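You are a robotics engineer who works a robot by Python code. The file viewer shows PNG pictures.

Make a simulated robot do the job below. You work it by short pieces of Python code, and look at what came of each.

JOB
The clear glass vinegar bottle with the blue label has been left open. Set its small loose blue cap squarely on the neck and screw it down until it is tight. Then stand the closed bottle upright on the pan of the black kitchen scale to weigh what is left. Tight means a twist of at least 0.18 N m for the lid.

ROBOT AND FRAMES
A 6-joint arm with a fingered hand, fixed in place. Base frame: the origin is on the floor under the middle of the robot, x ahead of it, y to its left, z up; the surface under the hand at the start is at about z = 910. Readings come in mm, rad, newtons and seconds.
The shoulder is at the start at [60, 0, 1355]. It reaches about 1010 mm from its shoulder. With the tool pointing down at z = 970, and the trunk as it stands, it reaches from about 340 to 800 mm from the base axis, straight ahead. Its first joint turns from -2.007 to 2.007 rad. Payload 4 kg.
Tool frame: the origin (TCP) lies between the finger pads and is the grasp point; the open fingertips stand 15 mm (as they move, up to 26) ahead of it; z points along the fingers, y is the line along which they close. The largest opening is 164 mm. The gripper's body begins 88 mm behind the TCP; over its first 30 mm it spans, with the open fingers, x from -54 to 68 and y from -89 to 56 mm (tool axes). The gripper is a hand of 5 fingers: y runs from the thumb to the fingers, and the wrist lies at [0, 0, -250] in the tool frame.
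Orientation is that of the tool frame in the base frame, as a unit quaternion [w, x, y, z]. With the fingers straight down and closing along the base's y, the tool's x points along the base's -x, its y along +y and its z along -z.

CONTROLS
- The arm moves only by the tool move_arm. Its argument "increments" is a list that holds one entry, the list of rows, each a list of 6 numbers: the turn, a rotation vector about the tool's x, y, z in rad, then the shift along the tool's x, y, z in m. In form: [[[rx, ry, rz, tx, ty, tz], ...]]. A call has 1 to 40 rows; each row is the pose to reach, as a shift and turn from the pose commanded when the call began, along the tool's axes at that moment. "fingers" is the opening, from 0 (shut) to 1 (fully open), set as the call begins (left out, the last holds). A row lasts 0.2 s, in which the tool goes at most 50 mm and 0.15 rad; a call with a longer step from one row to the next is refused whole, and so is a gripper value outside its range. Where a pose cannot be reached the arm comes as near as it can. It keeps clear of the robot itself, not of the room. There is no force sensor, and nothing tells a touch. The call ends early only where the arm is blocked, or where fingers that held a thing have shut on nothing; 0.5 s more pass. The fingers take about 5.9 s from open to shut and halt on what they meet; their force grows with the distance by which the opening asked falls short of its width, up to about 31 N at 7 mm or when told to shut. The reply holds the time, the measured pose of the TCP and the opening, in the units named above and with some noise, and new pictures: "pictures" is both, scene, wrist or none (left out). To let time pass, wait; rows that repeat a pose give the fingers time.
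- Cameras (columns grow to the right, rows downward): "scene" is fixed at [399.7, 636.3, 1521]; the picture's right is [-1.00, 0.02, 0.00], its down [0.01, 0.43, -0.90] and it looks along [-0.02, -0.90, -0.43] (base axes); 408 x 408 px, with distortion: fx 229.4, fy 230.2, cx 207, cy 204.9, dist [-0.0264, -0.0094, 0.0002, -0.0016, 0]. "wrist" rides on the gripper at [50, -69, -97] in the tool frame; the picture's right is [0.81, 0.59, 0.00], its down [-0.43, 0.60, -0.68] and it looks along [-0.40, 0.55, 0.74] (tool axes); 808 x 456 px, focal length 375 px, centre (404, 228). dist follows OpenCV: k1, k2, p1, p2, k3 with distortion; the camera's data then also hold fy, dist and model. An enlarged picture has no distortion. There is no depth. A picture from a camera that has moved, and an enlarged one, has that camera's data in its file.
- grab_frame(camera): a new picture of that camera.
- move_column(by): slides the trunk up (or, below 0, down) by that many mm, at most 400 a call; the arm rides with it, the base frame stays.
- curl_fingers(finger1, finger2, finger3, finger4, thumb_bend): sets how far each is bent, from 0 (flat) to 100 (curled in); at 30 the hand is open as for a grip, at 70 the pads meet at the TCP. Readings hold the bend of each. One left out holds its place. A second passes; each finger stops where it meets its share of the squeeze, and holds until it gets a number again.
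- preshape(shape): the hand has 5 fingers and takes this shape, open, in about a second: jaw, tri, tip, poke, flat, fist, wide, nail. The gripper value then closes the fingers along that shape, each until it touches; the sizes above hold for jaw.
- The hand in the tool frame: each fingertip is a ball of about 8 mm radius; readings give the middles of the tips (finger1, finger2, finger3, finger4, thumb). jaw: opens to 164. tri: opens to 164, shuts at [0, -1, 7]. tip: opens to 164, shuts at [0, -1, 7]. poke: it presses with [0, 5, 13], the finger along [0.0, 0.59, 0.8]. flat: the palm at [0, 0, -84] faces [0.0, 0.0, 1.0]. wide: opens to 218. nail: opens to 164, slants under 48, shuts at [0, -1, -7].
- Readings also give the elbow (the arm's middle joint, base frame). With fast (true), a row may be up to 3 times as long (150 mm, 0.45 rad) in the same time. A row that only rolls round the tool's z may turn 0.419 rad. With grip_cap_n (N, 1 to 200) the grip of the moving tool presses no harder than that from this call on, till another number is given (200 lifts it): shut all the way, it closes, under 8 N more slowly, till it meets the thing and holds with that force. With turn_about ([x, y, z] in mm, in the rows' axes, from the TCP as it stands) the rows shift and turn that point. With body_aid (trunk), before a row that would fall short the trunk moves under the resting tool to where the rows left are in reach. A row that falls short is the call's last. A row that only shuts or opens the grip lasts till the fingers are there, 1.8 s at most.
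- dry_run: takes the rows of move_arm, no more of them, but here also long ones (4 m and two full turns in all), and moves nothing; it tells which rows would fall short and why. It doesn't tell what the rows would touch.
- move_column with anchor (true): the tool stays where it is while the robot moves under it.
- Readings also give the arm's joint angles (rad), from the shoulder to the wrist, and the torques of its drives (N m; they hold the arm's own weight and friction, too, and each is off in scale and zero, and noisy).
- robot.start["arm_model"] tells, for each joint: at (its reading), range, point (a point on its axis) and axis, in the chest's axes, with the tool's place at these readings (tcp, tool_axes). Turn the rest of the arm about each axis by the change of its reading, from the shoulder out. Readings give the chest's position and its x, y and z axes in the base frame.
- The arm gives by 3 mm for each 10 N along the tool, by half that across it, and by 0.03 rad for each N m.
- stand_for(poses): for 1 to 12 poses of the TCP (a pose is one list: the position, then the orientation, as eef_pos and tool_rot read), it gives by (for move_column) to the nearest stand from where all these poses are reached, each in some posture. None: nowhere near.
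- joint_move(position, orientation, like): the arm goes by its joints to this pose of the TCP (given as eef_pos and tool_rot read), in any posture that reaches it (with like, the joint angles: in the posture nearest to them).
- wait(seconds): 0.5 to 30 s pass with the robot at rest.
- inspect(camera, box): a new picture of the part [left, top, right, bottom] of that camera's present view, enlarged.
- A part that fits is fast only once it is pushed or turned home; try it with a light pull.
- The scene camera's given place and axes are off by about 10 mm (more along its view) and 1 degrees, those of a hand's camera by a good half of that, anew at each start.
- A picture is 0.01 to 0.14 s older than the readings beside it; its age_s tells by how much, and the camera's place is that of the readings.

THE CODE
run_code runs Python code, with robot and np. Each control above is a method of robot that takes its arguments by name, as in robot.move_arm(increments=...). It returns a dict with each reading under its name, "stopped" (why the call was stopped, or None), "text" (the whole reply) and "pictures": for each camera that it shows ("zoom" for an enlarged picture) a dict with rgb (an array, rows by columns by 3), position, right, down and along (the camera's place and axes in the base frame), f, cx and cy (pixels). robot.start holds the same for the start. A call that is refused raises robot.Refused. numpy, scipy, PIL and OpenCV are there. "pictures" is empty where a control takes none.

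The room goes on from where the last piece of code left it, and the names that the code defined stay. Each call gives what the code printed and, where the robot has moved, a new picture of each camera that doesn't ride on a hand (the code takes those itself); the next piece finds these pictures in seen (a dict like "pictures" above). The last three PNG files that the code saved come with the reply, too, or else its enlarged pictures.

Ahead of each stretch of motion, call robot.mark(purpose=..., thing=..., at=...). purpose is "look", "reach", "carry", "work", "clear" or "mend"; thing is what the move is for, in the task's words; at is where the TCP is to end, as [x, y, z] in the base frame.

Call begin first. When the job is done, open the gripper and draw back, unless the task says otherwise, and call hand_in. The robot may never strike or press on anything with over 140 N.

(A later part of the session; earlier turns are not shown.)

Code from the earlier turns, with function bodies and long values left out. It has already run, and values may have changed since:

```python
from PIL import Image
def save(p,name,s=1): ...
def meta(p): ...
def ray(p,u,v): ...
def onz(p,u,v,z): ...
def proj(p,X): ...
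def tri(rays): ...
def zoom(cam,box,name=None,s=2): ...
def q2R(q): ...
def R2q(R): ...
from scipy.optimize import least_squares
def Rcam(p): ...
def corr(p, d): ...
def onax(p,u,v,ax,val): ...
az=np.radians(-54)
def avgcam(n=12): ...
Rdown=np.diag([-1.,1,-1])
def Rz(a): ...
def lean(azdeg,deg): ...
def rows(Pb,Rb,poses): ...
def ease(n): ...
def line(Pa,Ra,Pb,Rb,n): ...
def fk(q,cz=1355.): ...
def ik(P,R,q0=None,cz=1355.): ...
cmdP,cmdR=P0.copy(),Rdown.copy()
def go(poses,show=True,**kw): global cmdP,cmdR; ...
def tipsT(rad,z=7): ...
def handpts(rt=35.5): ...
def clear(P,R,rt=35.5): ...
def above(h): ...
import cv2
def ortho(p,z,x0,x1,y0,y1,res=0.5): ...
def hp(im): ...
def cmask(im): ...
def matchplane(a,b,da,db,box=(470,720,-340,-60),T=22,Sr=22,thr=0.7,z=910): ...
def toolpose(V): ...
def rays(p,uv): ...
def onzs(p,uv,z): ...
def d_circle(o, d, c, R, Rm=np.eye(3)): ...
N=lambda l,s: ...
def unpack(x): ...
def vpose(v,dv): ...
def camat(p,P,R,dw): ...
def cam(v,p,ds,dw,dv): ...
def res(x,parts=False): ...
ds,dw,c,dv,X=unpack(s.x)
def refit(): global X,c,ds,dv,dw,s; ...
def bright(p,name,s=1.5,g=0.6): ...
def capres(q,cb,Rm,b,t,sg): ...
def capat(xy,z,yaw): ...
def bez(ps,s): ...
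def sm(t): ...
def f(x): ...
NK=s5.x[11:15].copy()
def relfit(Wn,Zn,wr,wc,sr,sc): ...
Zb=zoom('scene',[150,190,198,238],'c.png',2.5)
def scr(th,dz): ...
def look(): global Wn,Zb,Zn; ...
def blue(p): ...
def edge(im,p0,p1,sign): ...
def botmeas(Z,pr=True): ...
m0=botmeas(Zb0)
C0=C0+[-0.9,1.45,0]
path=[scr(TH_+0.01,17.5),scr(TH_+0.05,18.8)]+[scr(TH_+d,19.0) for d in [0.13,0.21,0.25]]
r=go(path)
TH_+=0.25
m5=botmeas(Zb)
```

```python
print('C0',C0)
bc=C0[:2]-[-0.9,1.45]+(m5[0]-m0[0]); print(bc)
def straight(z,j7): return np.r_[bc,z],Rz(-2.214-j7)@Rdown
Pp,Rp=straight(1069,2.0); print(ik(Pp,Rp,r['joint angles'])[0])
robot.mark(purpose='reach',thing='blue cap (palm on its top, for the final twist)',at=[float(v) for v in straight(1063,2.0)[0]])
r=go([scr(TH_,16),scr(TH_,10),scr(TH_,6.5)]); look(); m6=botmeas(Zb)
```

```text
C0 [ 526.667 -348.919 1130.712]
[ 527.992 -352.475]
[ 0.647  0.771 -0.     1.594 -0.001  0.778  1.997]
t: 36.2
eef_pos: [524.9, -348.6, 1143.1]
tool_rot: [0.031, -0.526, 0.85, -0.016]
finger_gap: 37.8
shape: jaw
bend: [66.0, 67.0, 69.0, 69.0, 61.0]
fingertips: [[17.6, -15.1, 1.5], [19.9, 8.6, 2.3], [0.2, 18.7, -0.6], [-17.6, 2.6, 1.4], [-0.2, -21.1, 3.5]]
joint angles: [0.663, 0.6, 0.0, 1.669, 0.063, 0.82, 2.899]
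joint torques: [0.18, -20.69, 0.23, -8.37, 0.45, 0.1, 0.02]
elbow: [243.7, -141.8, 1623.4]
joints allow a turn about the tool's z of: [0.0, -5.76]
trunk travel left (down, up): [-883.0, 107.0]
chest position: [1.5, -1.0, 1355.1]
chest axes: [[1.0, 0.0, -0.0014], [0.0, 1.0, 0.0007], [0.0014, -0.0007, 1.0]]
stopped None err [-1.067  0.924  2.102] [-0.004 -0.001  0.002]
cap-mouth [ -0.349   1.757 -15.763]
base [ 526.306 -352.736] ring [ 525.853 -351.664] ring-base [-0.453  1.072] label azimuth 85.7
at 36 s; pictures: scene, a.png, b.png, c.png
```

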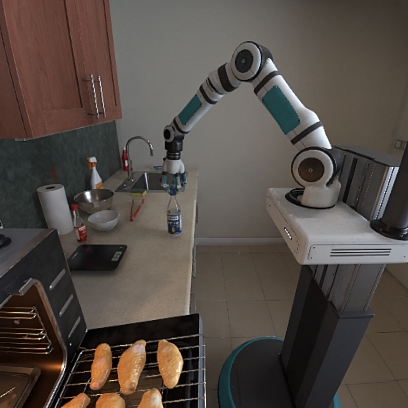

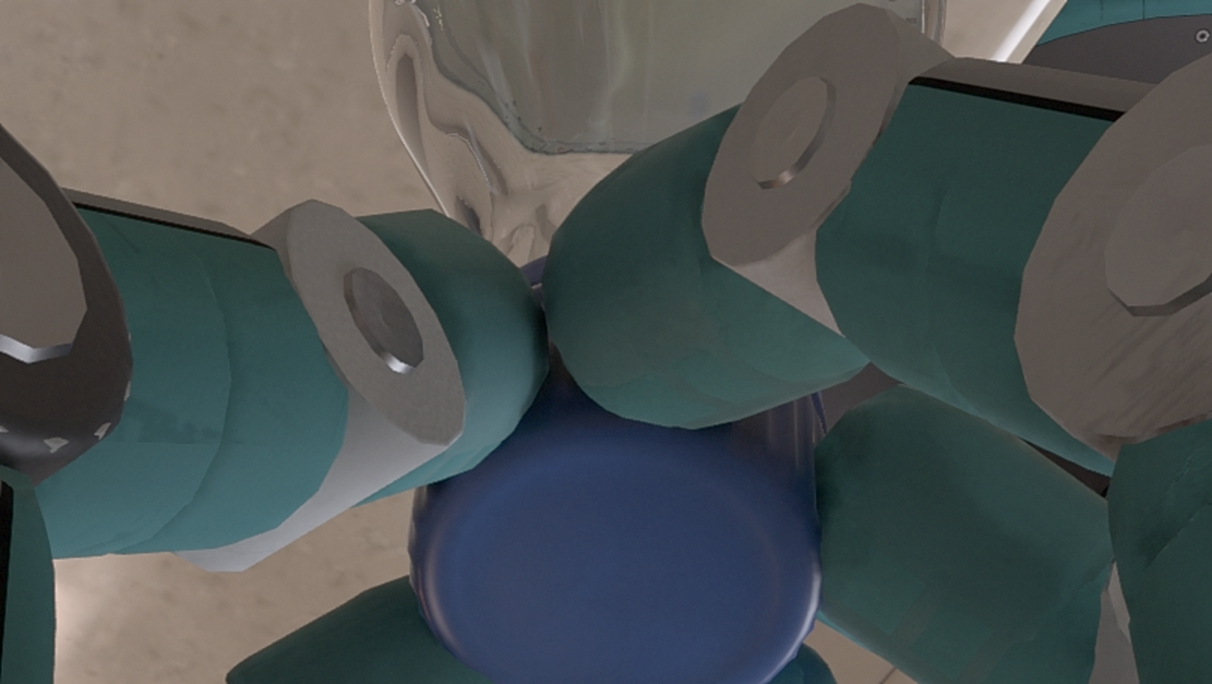

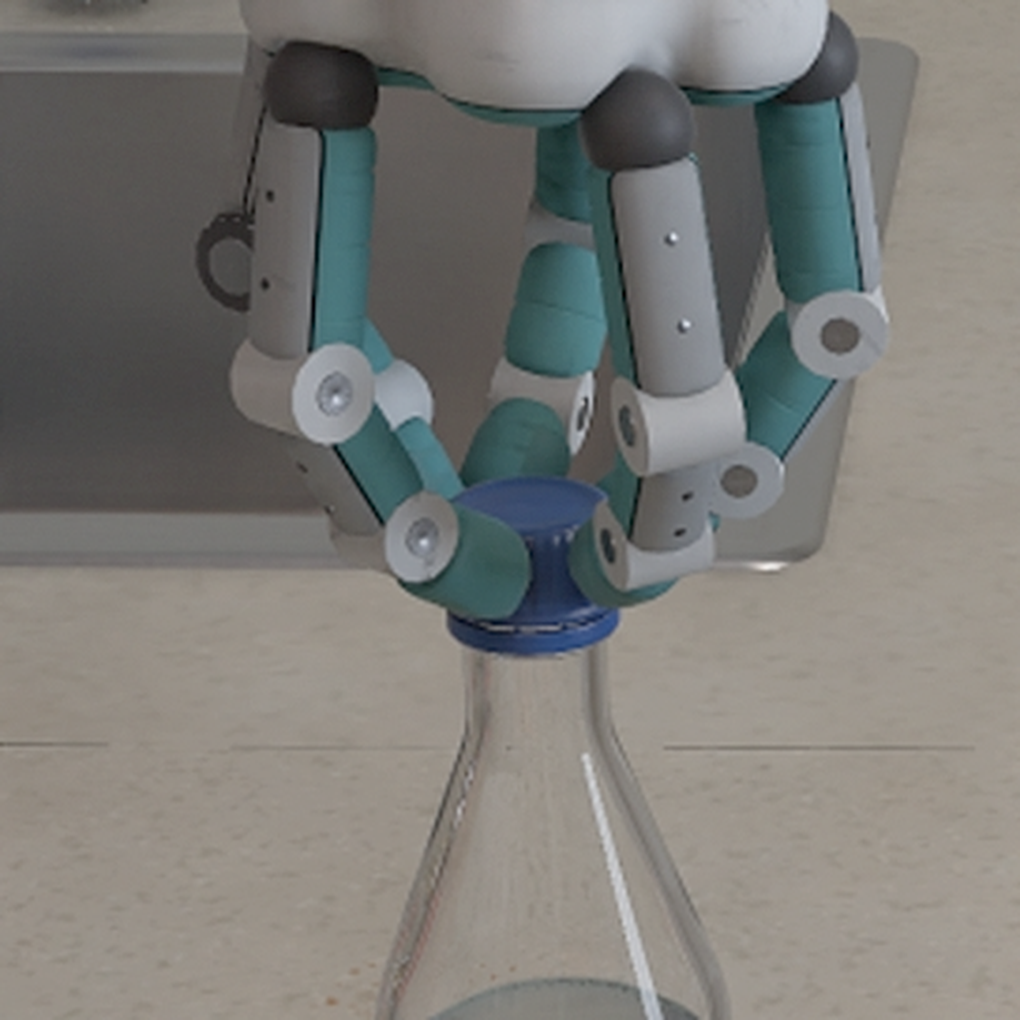

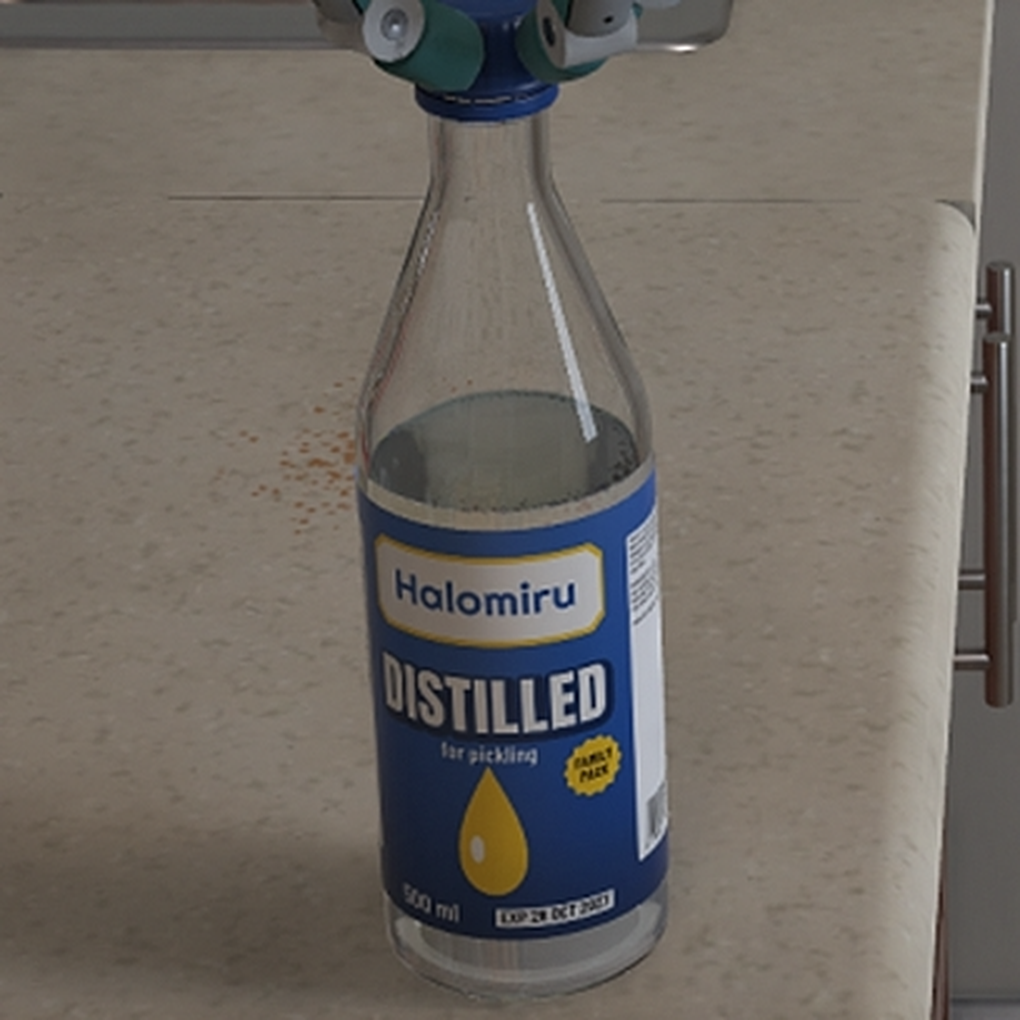

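```python
r=go([(cmdP,cmdR)],fingers=0.31,show=False); print(r['finger_gap'],r['fingertips'],r['joint torques'])
Zb=zoom('scene',[150,190,198,238]); m7=botmeas(Zb); Zb7=Zb
Wk7=zoom('wrist',[320,148,510,255]); Zn7=zoom('scene',[152,170,192,210])
rad=[np.hypot(t[0],t[1]) for t in r['fingertips']]
assert min(rad)>29 and np.linalg.norm(m7[1]-m6[0])<4
bc=C0[:2]-[-0.9,1.45]+(m7[0]-m0[0])
Pp,Rp=straight(1069,2.0)
r=go(line(cmdP,cmdR,Pp,Rp,12),fingers=0.56,pictures='wrist')
V8=r['pictures']['wrist']; bright(V8,'a.png',1.5,0.8); print(toolpose(V8))
Zp=zoom('scene',[145,170,205,230]); bright(Zp,'b.png',2.5,0.7); bright(Wk7,'c.png')
```

```text
51.4 [[32.0, -11.3, 6.1], [20.4, 27.1, 6.7], [-18.5, 26.4, 5.2], [-31.0, -9.1, 5.3], [0.1, -32.6, 6.8]] [0.26, -20.66, 0.18, -8.86, 0.1, -0.16, -0.01]
base [ 524.79  -352.279] ring [ 524.53  -352.557] ring-base [-0.26  -0.278] label azimuth 80.9
t: 40.4
eef_pos: [524.6, -351.4, 1071.8]
tool_rot: [-0.001, 0.86, -0.51, -0.001]
finger_gap: 91.1
shape: jaw
bend: [48.0, 48.0, 48.0, 48.0, 48.0]
fingertips: [[51.2, -16.9, 5.4], [30.7, 42.5, 7.0], [-31.0, 42.0, 7.0], [-50.3, -17.3, 6.9], [-0.1, -53.2, 5.7]]
joint angles: [0.651, 0.759, 0.0, 1.609, 0.002, 0.777, 1.99]
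joint torques: [0.34, -21.75, 0.27, -8.45, 0.18, -0.01, 0.0]
elbow: [276.7, -164.2, 1583.2]
joints allow a turn about the tool's z of: [0.873, -4.887]
trunk travel left (down, up): [-883.0, 107.0]
chest position: [1.5, -0.9, 1355.2]
chest axes: [[1.0, 0.0, -0.0015], [0.0, 1.0, 0.0006], [0.0015, -0.0006, 1.0]]
stopped None err [-1.108  0.754  2.8  ] [0.003 0.001 0.002]
(array([ 526.122, -352.61 , 1072.289]), array([[ 0.479, -0.878, -0.003],
       [-0.878, -0.479,  0.004],
       [-0.005,  0.001, -1.   ]]))
at 40 s; pictures: scene, a.png, b.png, c.png
```

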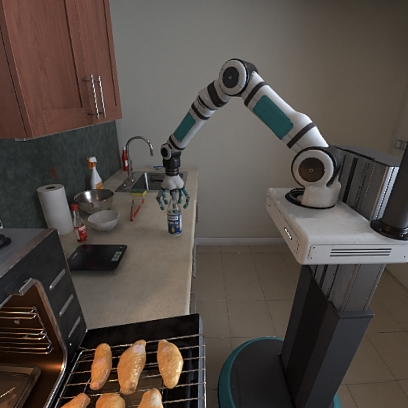

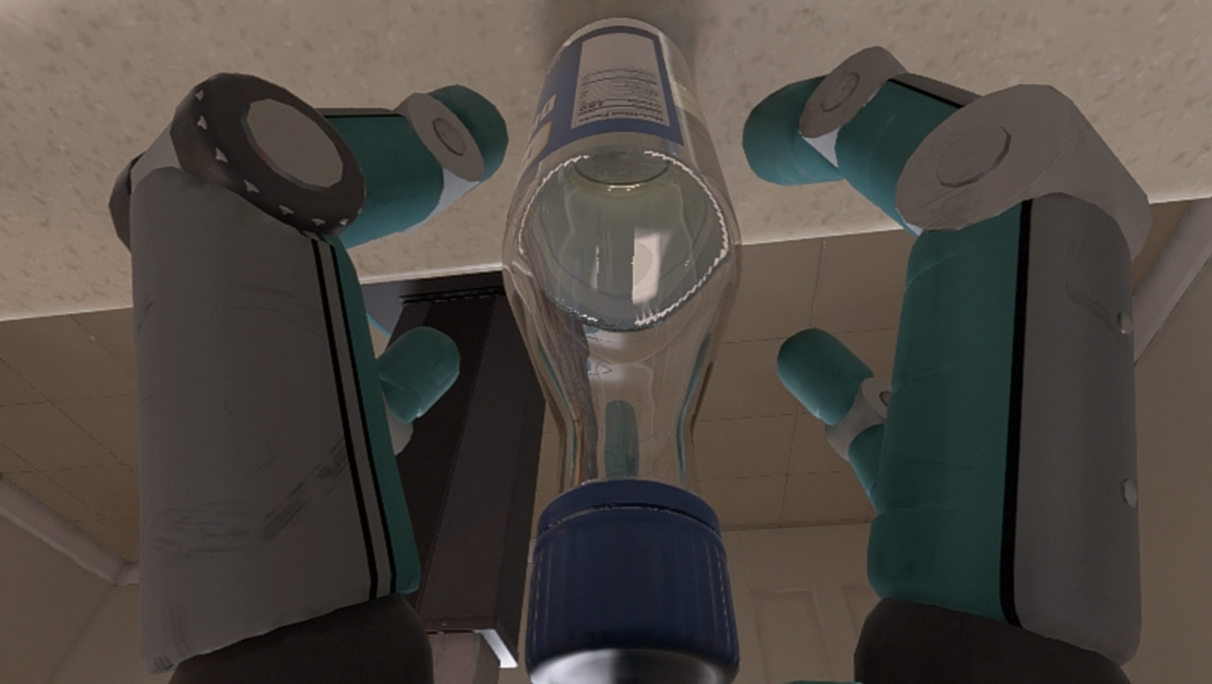

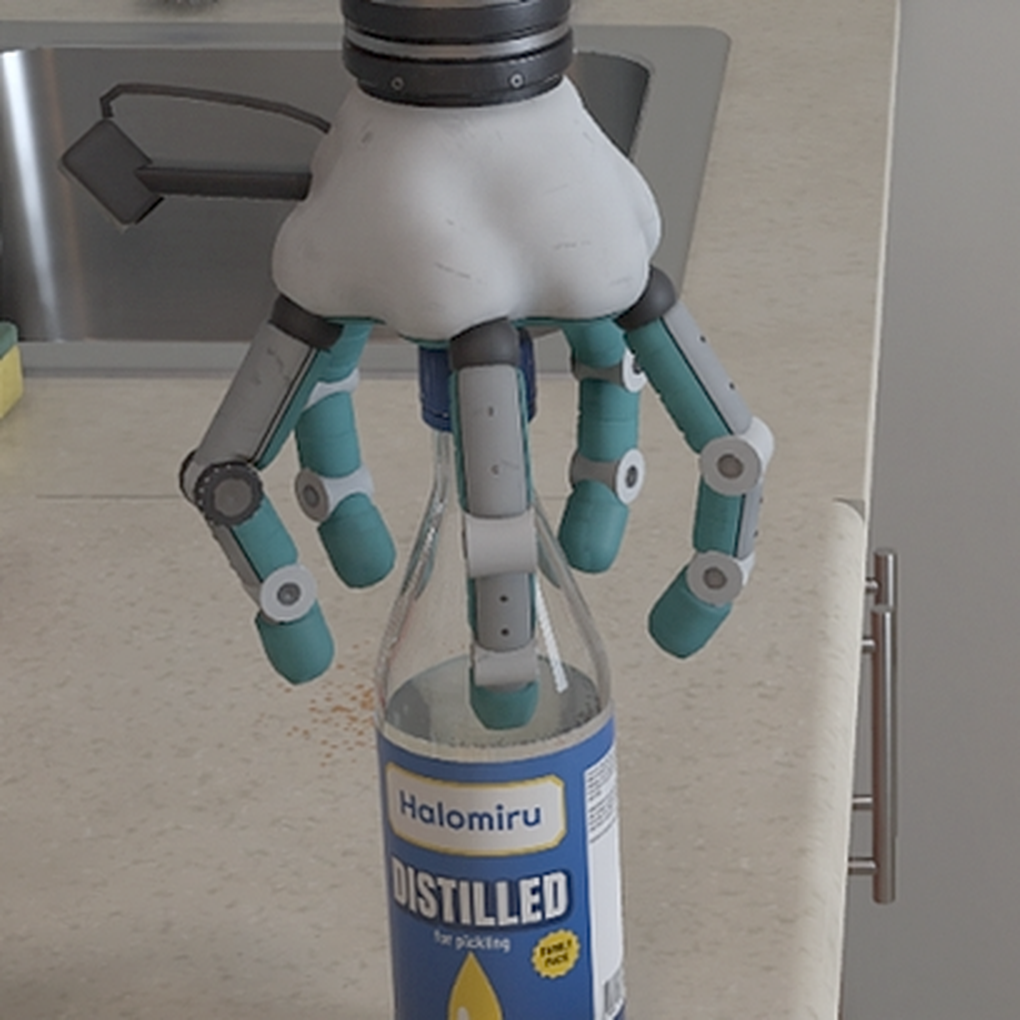

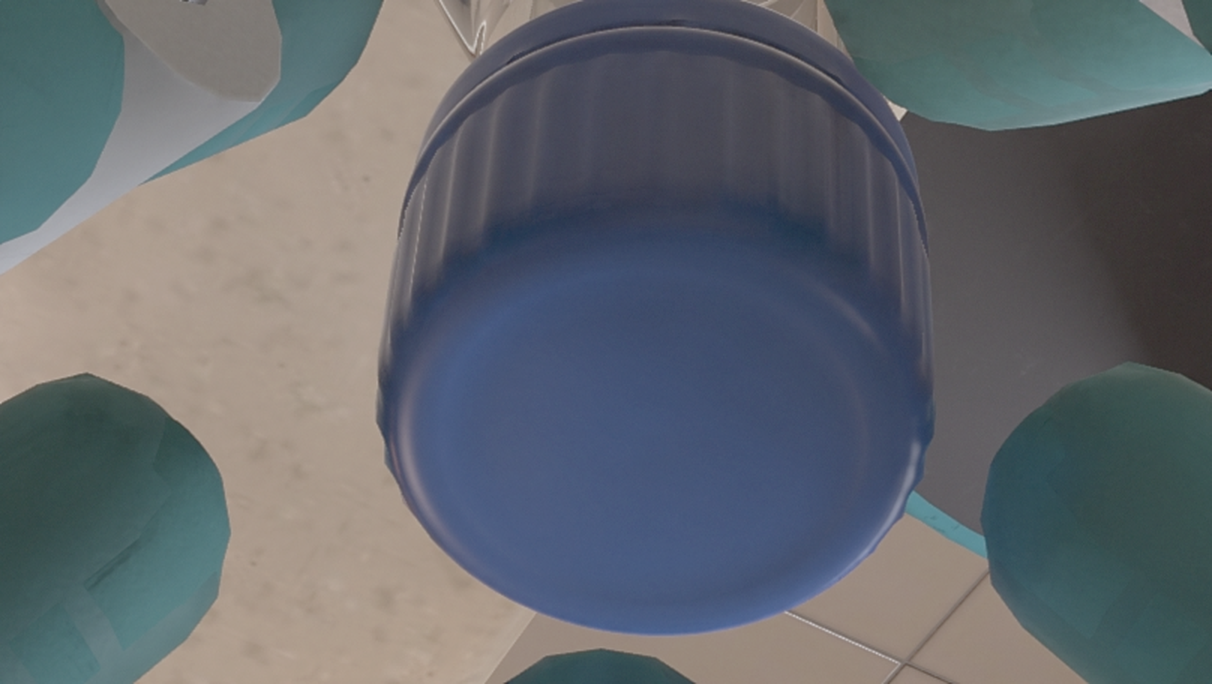

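```python
Wq8=zoom('wrist',[290,305,558,456]); bright(Wq8,'a.png',1.5,0.5)
q=camat(V8,np.zeros(3),np.eye(3),dw)
uv=N([(628,478),(590,482),(560,494),(542,512),(665,482),(695,494),(714,512)],1.5); sd_=N([(532,570),(527,650),(726,570),(738,650)],1.5)
def f(x):
    o,d=rays(q,sd_); n=np.cross(d,[0,0,1]); n/=np.linalg.norm(n,axis=1)[:,None]
    return np.r_[d_circle(*rays(q,uv),x,NK[2]),np.abs(n@(x-o))-15.2]
s8=least_squares(f,[0,0,-53]); print(s8.x,s8.fun, 'in base', cmdR@s8.x)
```

```text
[ -0.088   0.792 -52.461] [ 0.047  0.138  0.094 -0.138  0.012 -0.131 -0.241  0.248 -0.241  0.17   0.073] in base [-0.737 -0.301 52.461]
at 40 s; pictures: a.png
```

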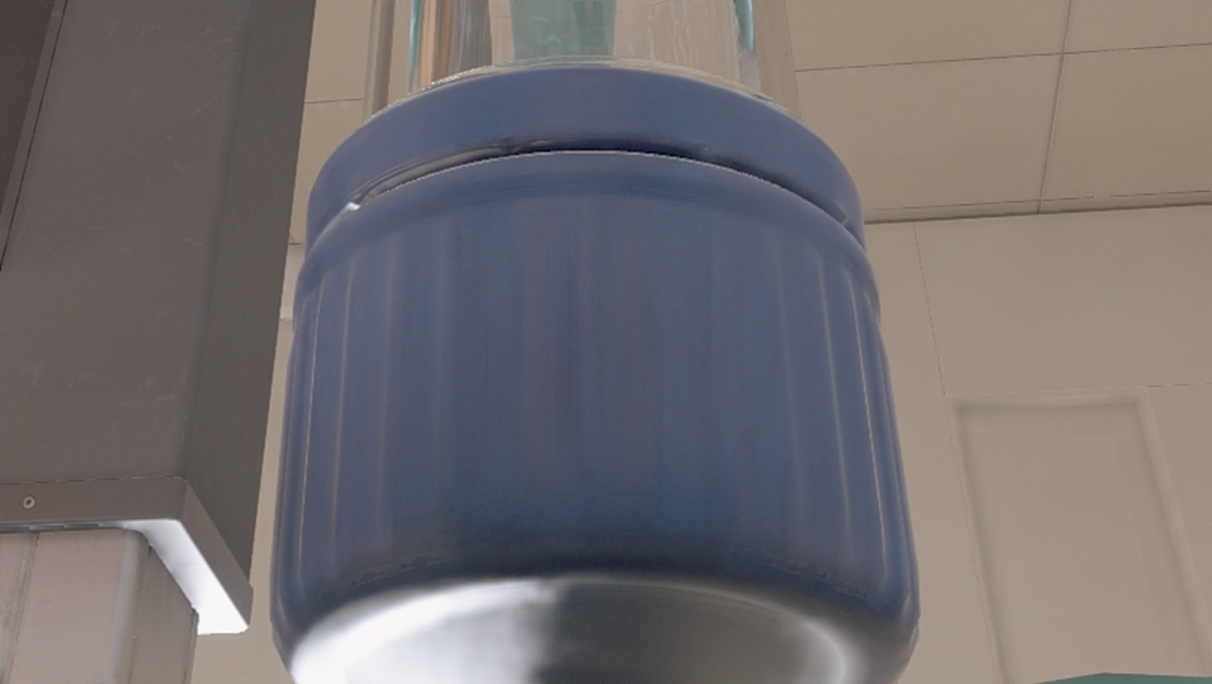

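```python
bc=bc+[-0.6,-0.3]
robot.mark(purpose='work',thing='blue cap',at=[float(v) for v in straight(1062,2.3)[0]])
r=go([straight(z,2.0) for z in [1065,1061,1058,1054,1050,1047,1045]]+[straight(1045,2.0+d) for d in [0.04,0.11,0.18,0.22]],pictures='wrist')
V9=r['pictures']['wrist']; bright(V9,'a.png',1.5,0.8)
Wq9=zoom('wrist',[290,305,558,456]); bright(Wq9,'b.png',1.5,0.5)
Zb=zoom('scene',[150,190,198,238],'c.png',2.5); m9=botmeas(Zb)
```

```text
t: 42.9
eef_pos: [526.1, -352.1, 1057.3]
tool_rot: [0.0, 0.8, -0.6, 0.003]
finger_gap: 91.1
shape: jaw
bend: [48.0, 48.0, 48.0, 48.0, 48.0]
fingertips: [[51.2, -16.9, 5.4], [30.7, 42.5, 7.0], [-31.0, 42.0, 7.0], [-50.3, -17.3, 6.9], [-0.1, -53.2, 5.7]]
joint angles: [0.649, 0.789, 0.0, 1.602, 0.002, 0.744, 2.204]
joint torques: [0.67, -9.87, 0.27, -2.09, 0.4, -0.15, 0.23]
elbow: [282.5, -167.5, 1574.3]
joints allow a turn about the tool's z of: [0.698, -5.236]
trunk travel left (down, up): [-883.0, 107.0]
chest position: [-0.0, 0.2, 1354.3]
chest axes: [[1.0, 0.0001, -0.0001], [-0.0001, 1.0, -0.0005], [0.0001, 0.0005, 1.0]]
stopped None err [ 0.992  0.354 12.3  ] [-0.004 -0.005  0.005]
base [ 526.136 -351.816] ring [ 524.912 -353.867] ring-base [-1.224 -2.05 ] label azimuth 75.7
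at 43 s; pictures: scene, a.png, b.png, c.png
```

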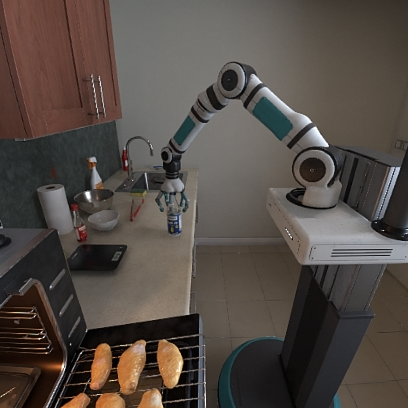

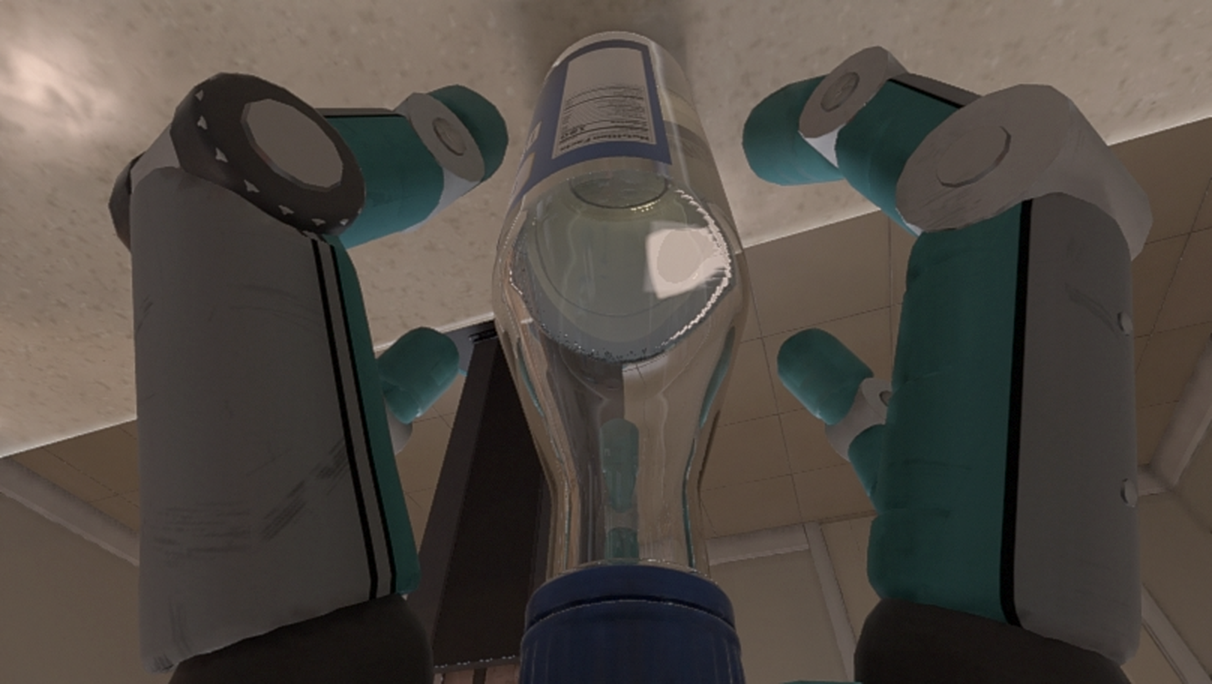

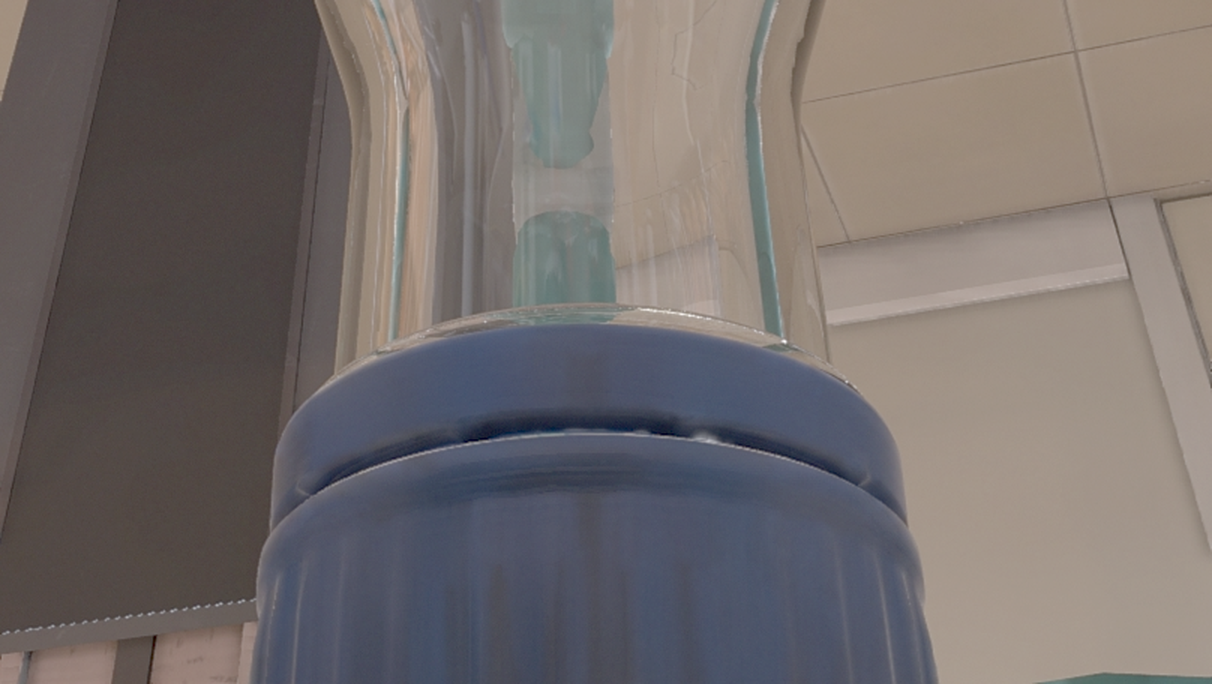

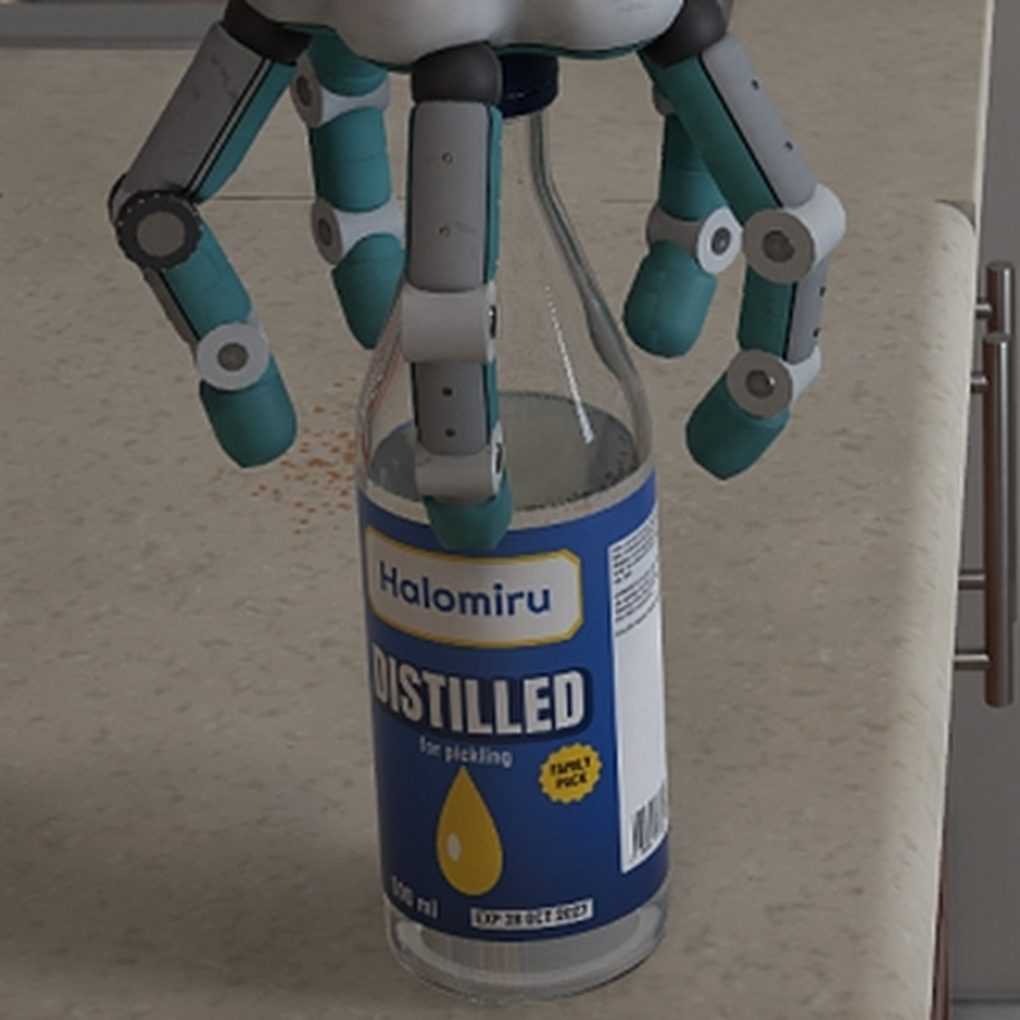

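```python
r=go([straight(1041,2.22),straight(1037,2.24)]+[straight(1036,2.22+d) for d in [0.08,0.17,0.26,0.31]],pictures='wrist')
V9=r['pictures']['wrist']; bright(V9,'a.png',1.5,0.8)
Wq10=zoom('wrist',[290,305,558,456]); bright(Wq10,'b.png',1.5,0.5)
Zb=zoom('scene',[150,190,198,238],'c.png',2.5); m10=botmeas(Zb)
```

```text
t: 44.3
eef_pos: [525.0, -354.3, 1055.9]
tool_rot: [-0.001, -0.699, 0.715, -0.008]
finger_gap: 91.1
shape: jaw
bend: [48.0, 48.0, 48.0, 48.0, 48.0]
fingertips: [[51.2, -16.9, 5.4], [30.7, 42.5, 7.0], [-31.0, 42.0, 7.0], [-50.3, -17.3, 6.9], [-0.1, -53.2, 5.7]]
joint angles: [0.648, 0.794, 0.0, 1.599, -0.005, 0.735, 2.517]
joint torques: [1.29, 0.02, 0.21, 3.48, 0.23, -0.17, 0.19]
elbow: [281.1, -170.2, 1576.8]
joints allow a turn about the tool's z of: [0.349, -5.411]
trunk travel left (down, up): [-883.0, 107.0]
chest position: [-0.8, 2.0, 1354.3]
chest axes: [[1.0, 0.0, 0.001], [0.0, 1.0, -0.0012], [-0.001, 0.0012, 1.0]]
stopped None err [-0.108 -1.846 19.9  ] [-0.013 -0.01   0.009]
base [ 526.283 -352.269] ring [ 526.475 -352.492] ring-base [ 0.192 -0.224] label azimuth 71.6
at 44 s; pictures: scene, a.png, b.png, c.png
```

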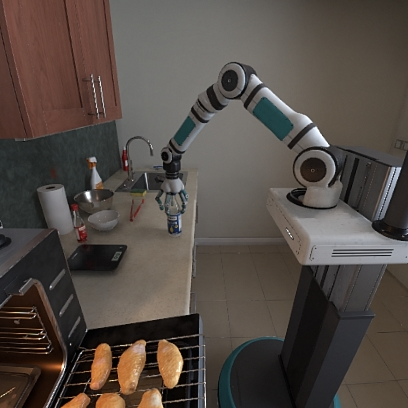

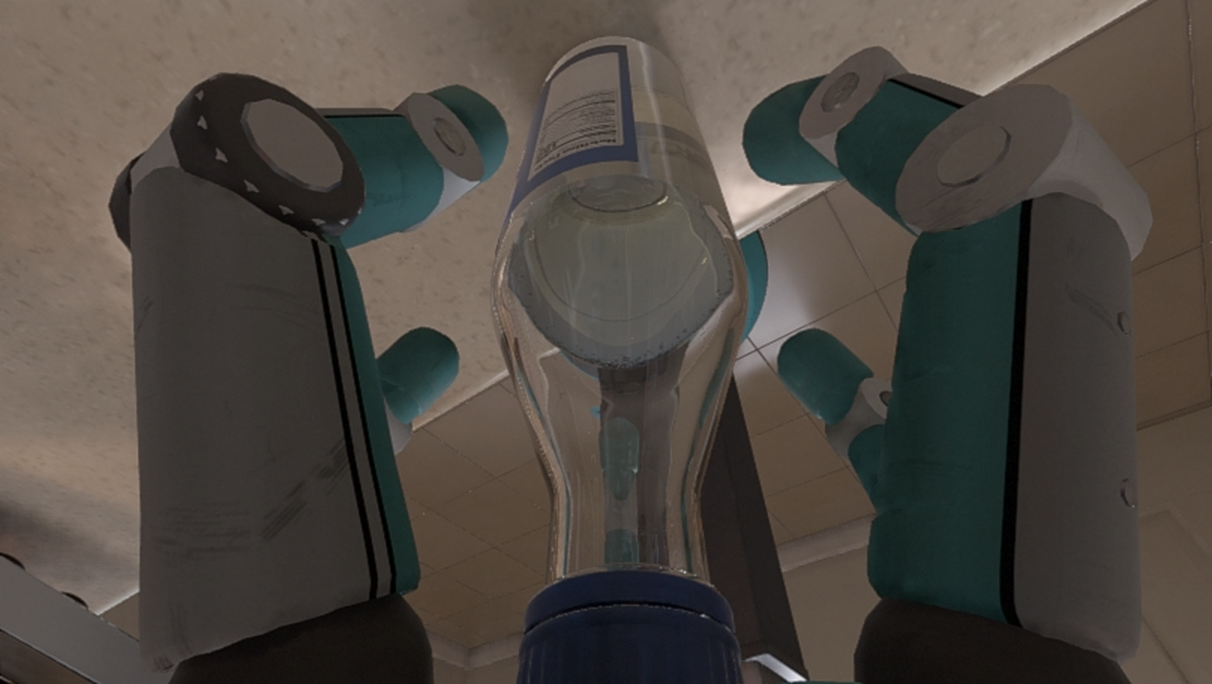

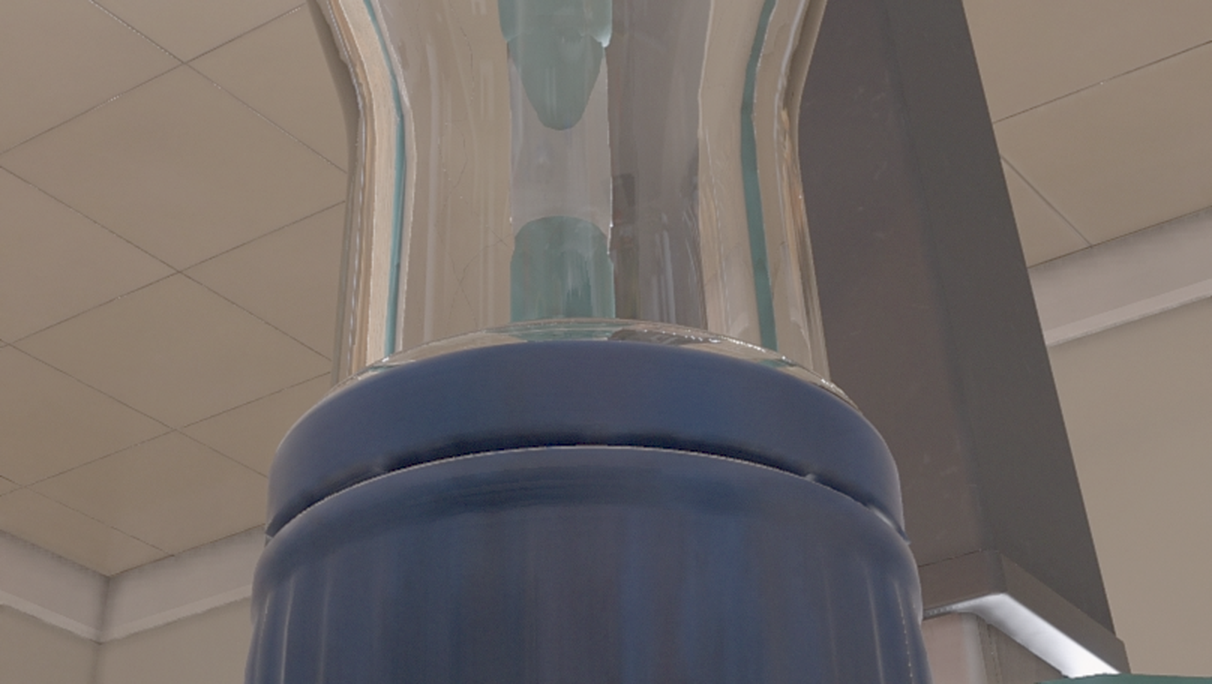

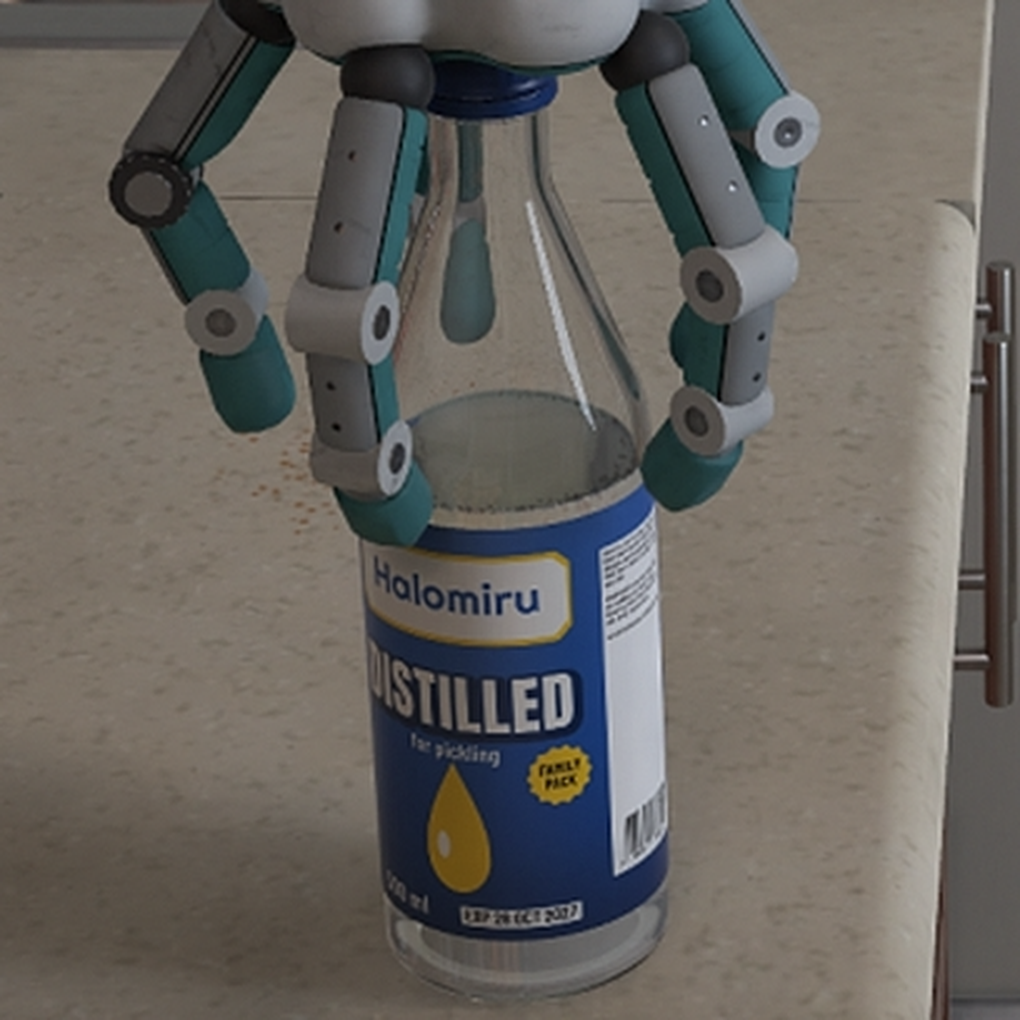

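```python
def gray(p): return np.asarray(p['rgb']).astype(float).mean(2)
def fitring(Wq,x0):
    q=camat(Wq,np.zeros(3),np.eye(3),dw); b=cv2.GaussianBlur(blue(Wq),(0,0),0.8); x=np.array(x0,float)
    for it in range(4):
        uv=[];w=[25,8,4,4][it]
        for a in az+np.radians(np.arange(-66,67,3)):
            X=x+[NK[2]*np.cos(a),NK[2]*np.sin(a),0]; p=proj(q,X); t=proj(q,X+[-np.sin(a)*.1,np.cos(a)*.1,0])-p; n=np.array([-t[1],t[0]]); n/=np.linalg.norm(n); n*=np.sign(n[1])
            uv.append(edge(b,p-w*n,p+w*n,1)[0])
        s=least_squares(lambda x:d_circle(*rays(q,uv),x,NK[2])/0.05,x,loss='soft_l1'); x=s.x
    return x,q
def unwrap(Wq,x,q,R=15.1,h0=-1,h1=15):
    A,H=np.meshgrid(az+np.radians(np.arange(-75,75,0.125)),np.arange(h0,h1,0.05))
    uv=proj(q,np.c_[x[0]+R*np.cos(A).ravel(),x[1]+R*np.sin(A).ravel(),x[2]-H.ravel()]).astype(np.float32)-.5
    return cv2.remap(np.asarray(Wq['rgb']).astype(np.float32),uv[:,0].reshape(A.shape),uv[:,1].reshape(A.shape),cv2.INTER_CUBIC)
U=[];FR=[]
for Wq,z in [(Wq8,-52.5),(Wq9,-66),(Wq10,-67)]:
    x,q=fitring(Wq,[0,0.8,z]); print(x); FR.append((x,q)); u=unwrap(Wq,x,q); U.append(u)
    g=u[200:280].mean((0,2)); g=g-cv2.GaussianBlur(g[None],(0,0),40)[0]; ang=np.arange(-75,75,0.125)
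    for lo,hi in [(-68,-35),(35,68)]:
        m=(ang>lo)&(ang<hi); from scipy.signal import find_peaks
        pk,_=find_peaks(cv2.GaussianBlur(g[None],(0,0),3)[0]*m,distance=60,height=0.5); print('  ribs',ang[pk])
im=np.vstack(U); Image.fromarray(np.clip((im/90).clip(0)**0.7*255,0,255).astype(np.uint8)).save('a.png')
```

```text
[ -0.416   1.249 -52.349]
  ribs [-64.375 -51.875 -39.875]
  ribs [36.375 48.625 62.375]
[ -0.837   1.588 -65.6  ]
  ribs [-59.5   -46.625 -35.125]
  ribs [43.875 57.625]
[ -1.045   1.446 -66.36 ]
  ribs [-61.625 -48.625 -36.375]
  ribs [41.625 55.125]
at 44 s; pictures: a.png
```

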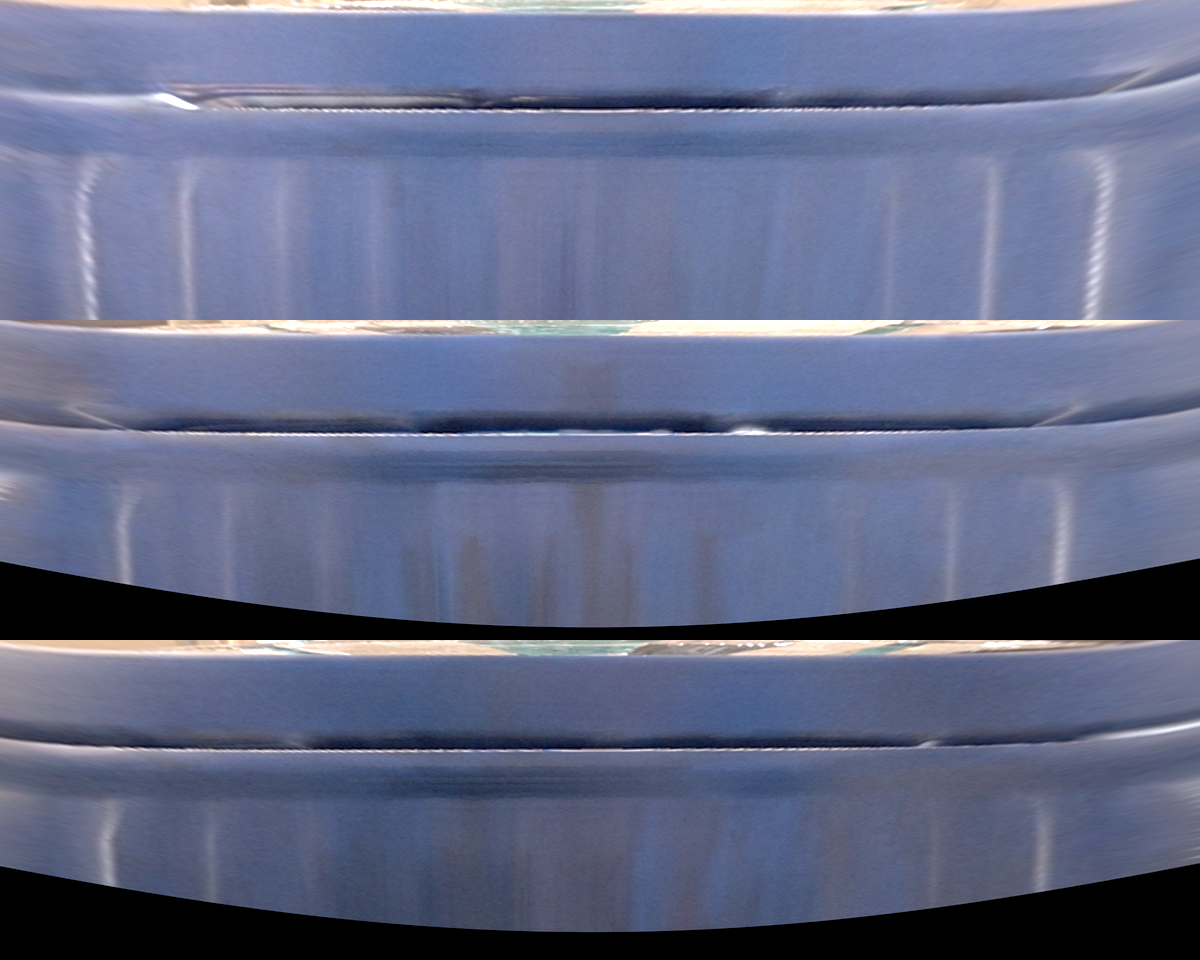

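```python
r=go([straight(1036,2.635)],pictures='wrist')
Wq11=zoom('wrist',[290,305,558,456]); Zb=zoom('scene',[150,190,198,238],'c.png',2.5); m11=botmeas(Zb)
def ribs(Wq,z=-66.4):
    x,q=fitring(Wq,[-1,1.4,z]); print(x); u=unwrap(Wq,x,q); U.append(u)
    g=u[200:280].mean((0,2)); g=g-cv2.GaussianBlur(g[None],(0,0),40)[0]; ang=np.arange(-75,75,0.125)
    for lo,hi in [(-68,-35),(35,68)]:
        m=(ang>lo)&(ang<hi); pk,_=find_peaks(cv2.GaussianBlur(g[None],(0,0),3)[0]*m,distance=60,height=0.5); print('  ribs',ang[pk])
    im=np.vstack(U[-3:]); Image.fromarray(np.clip((im/90).clip(0)**0.7*255,0,255).astype(np.uint8)).save('a.png')
ribs(Wq11)
```

```text
t: 44.9
eef_pos: [525.0, -354.7, 1056.0]
tool_rot: [0.0, -0.66, 0.751, -0.009]
finger_gap: 91.1
shape: jaw
bend: [48.0, 48.0, 48.0, 48.0, 48.0]
fingertips: [[51.2, -16.9, 5.4], [30.7, 42.5, 7.0], [-31.0, 42.0, 7.0], [-50.3, -17.3, 6.9], [-0.1, -53.2, 5.7]]
joint angles: [0.649, 0.794, 0.0, 1.597, -0.005, 0.735, 2.625]
joint torques: [0.96, -0.52, 0.26, 3.63, 0.17, -0.34, 0.22]
elbow: [281.1, -170.2, 1576.8]
joints allow a turn about the tool's z of: [0.349, -5.585]
trunk travel left (down, up): [-883.0, 107.0]
chest position: [-0.8, 2.0, 1354.3]
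chest axes: [[1.0, 0.0, 0.001], [0.0, 1.0, -0.0012], [-0.001, 0.0012, 1.0]]
stopped None err [-0.108 -2.246 20.   ] [-0.014 -0.012  0.008]
base [ 526.364 -352.62 ] ring [ 526.388 -352.972] ring-base [ 0.024 -0.352] label azimuth 67.9
[ -1.081   1.204 -66.453]
  ribs [-64.5  -51.25 -37.  ]
  ribs [38.625 51.75  67.875]
at 45 s; pictures: scene, c.png, a.png
```

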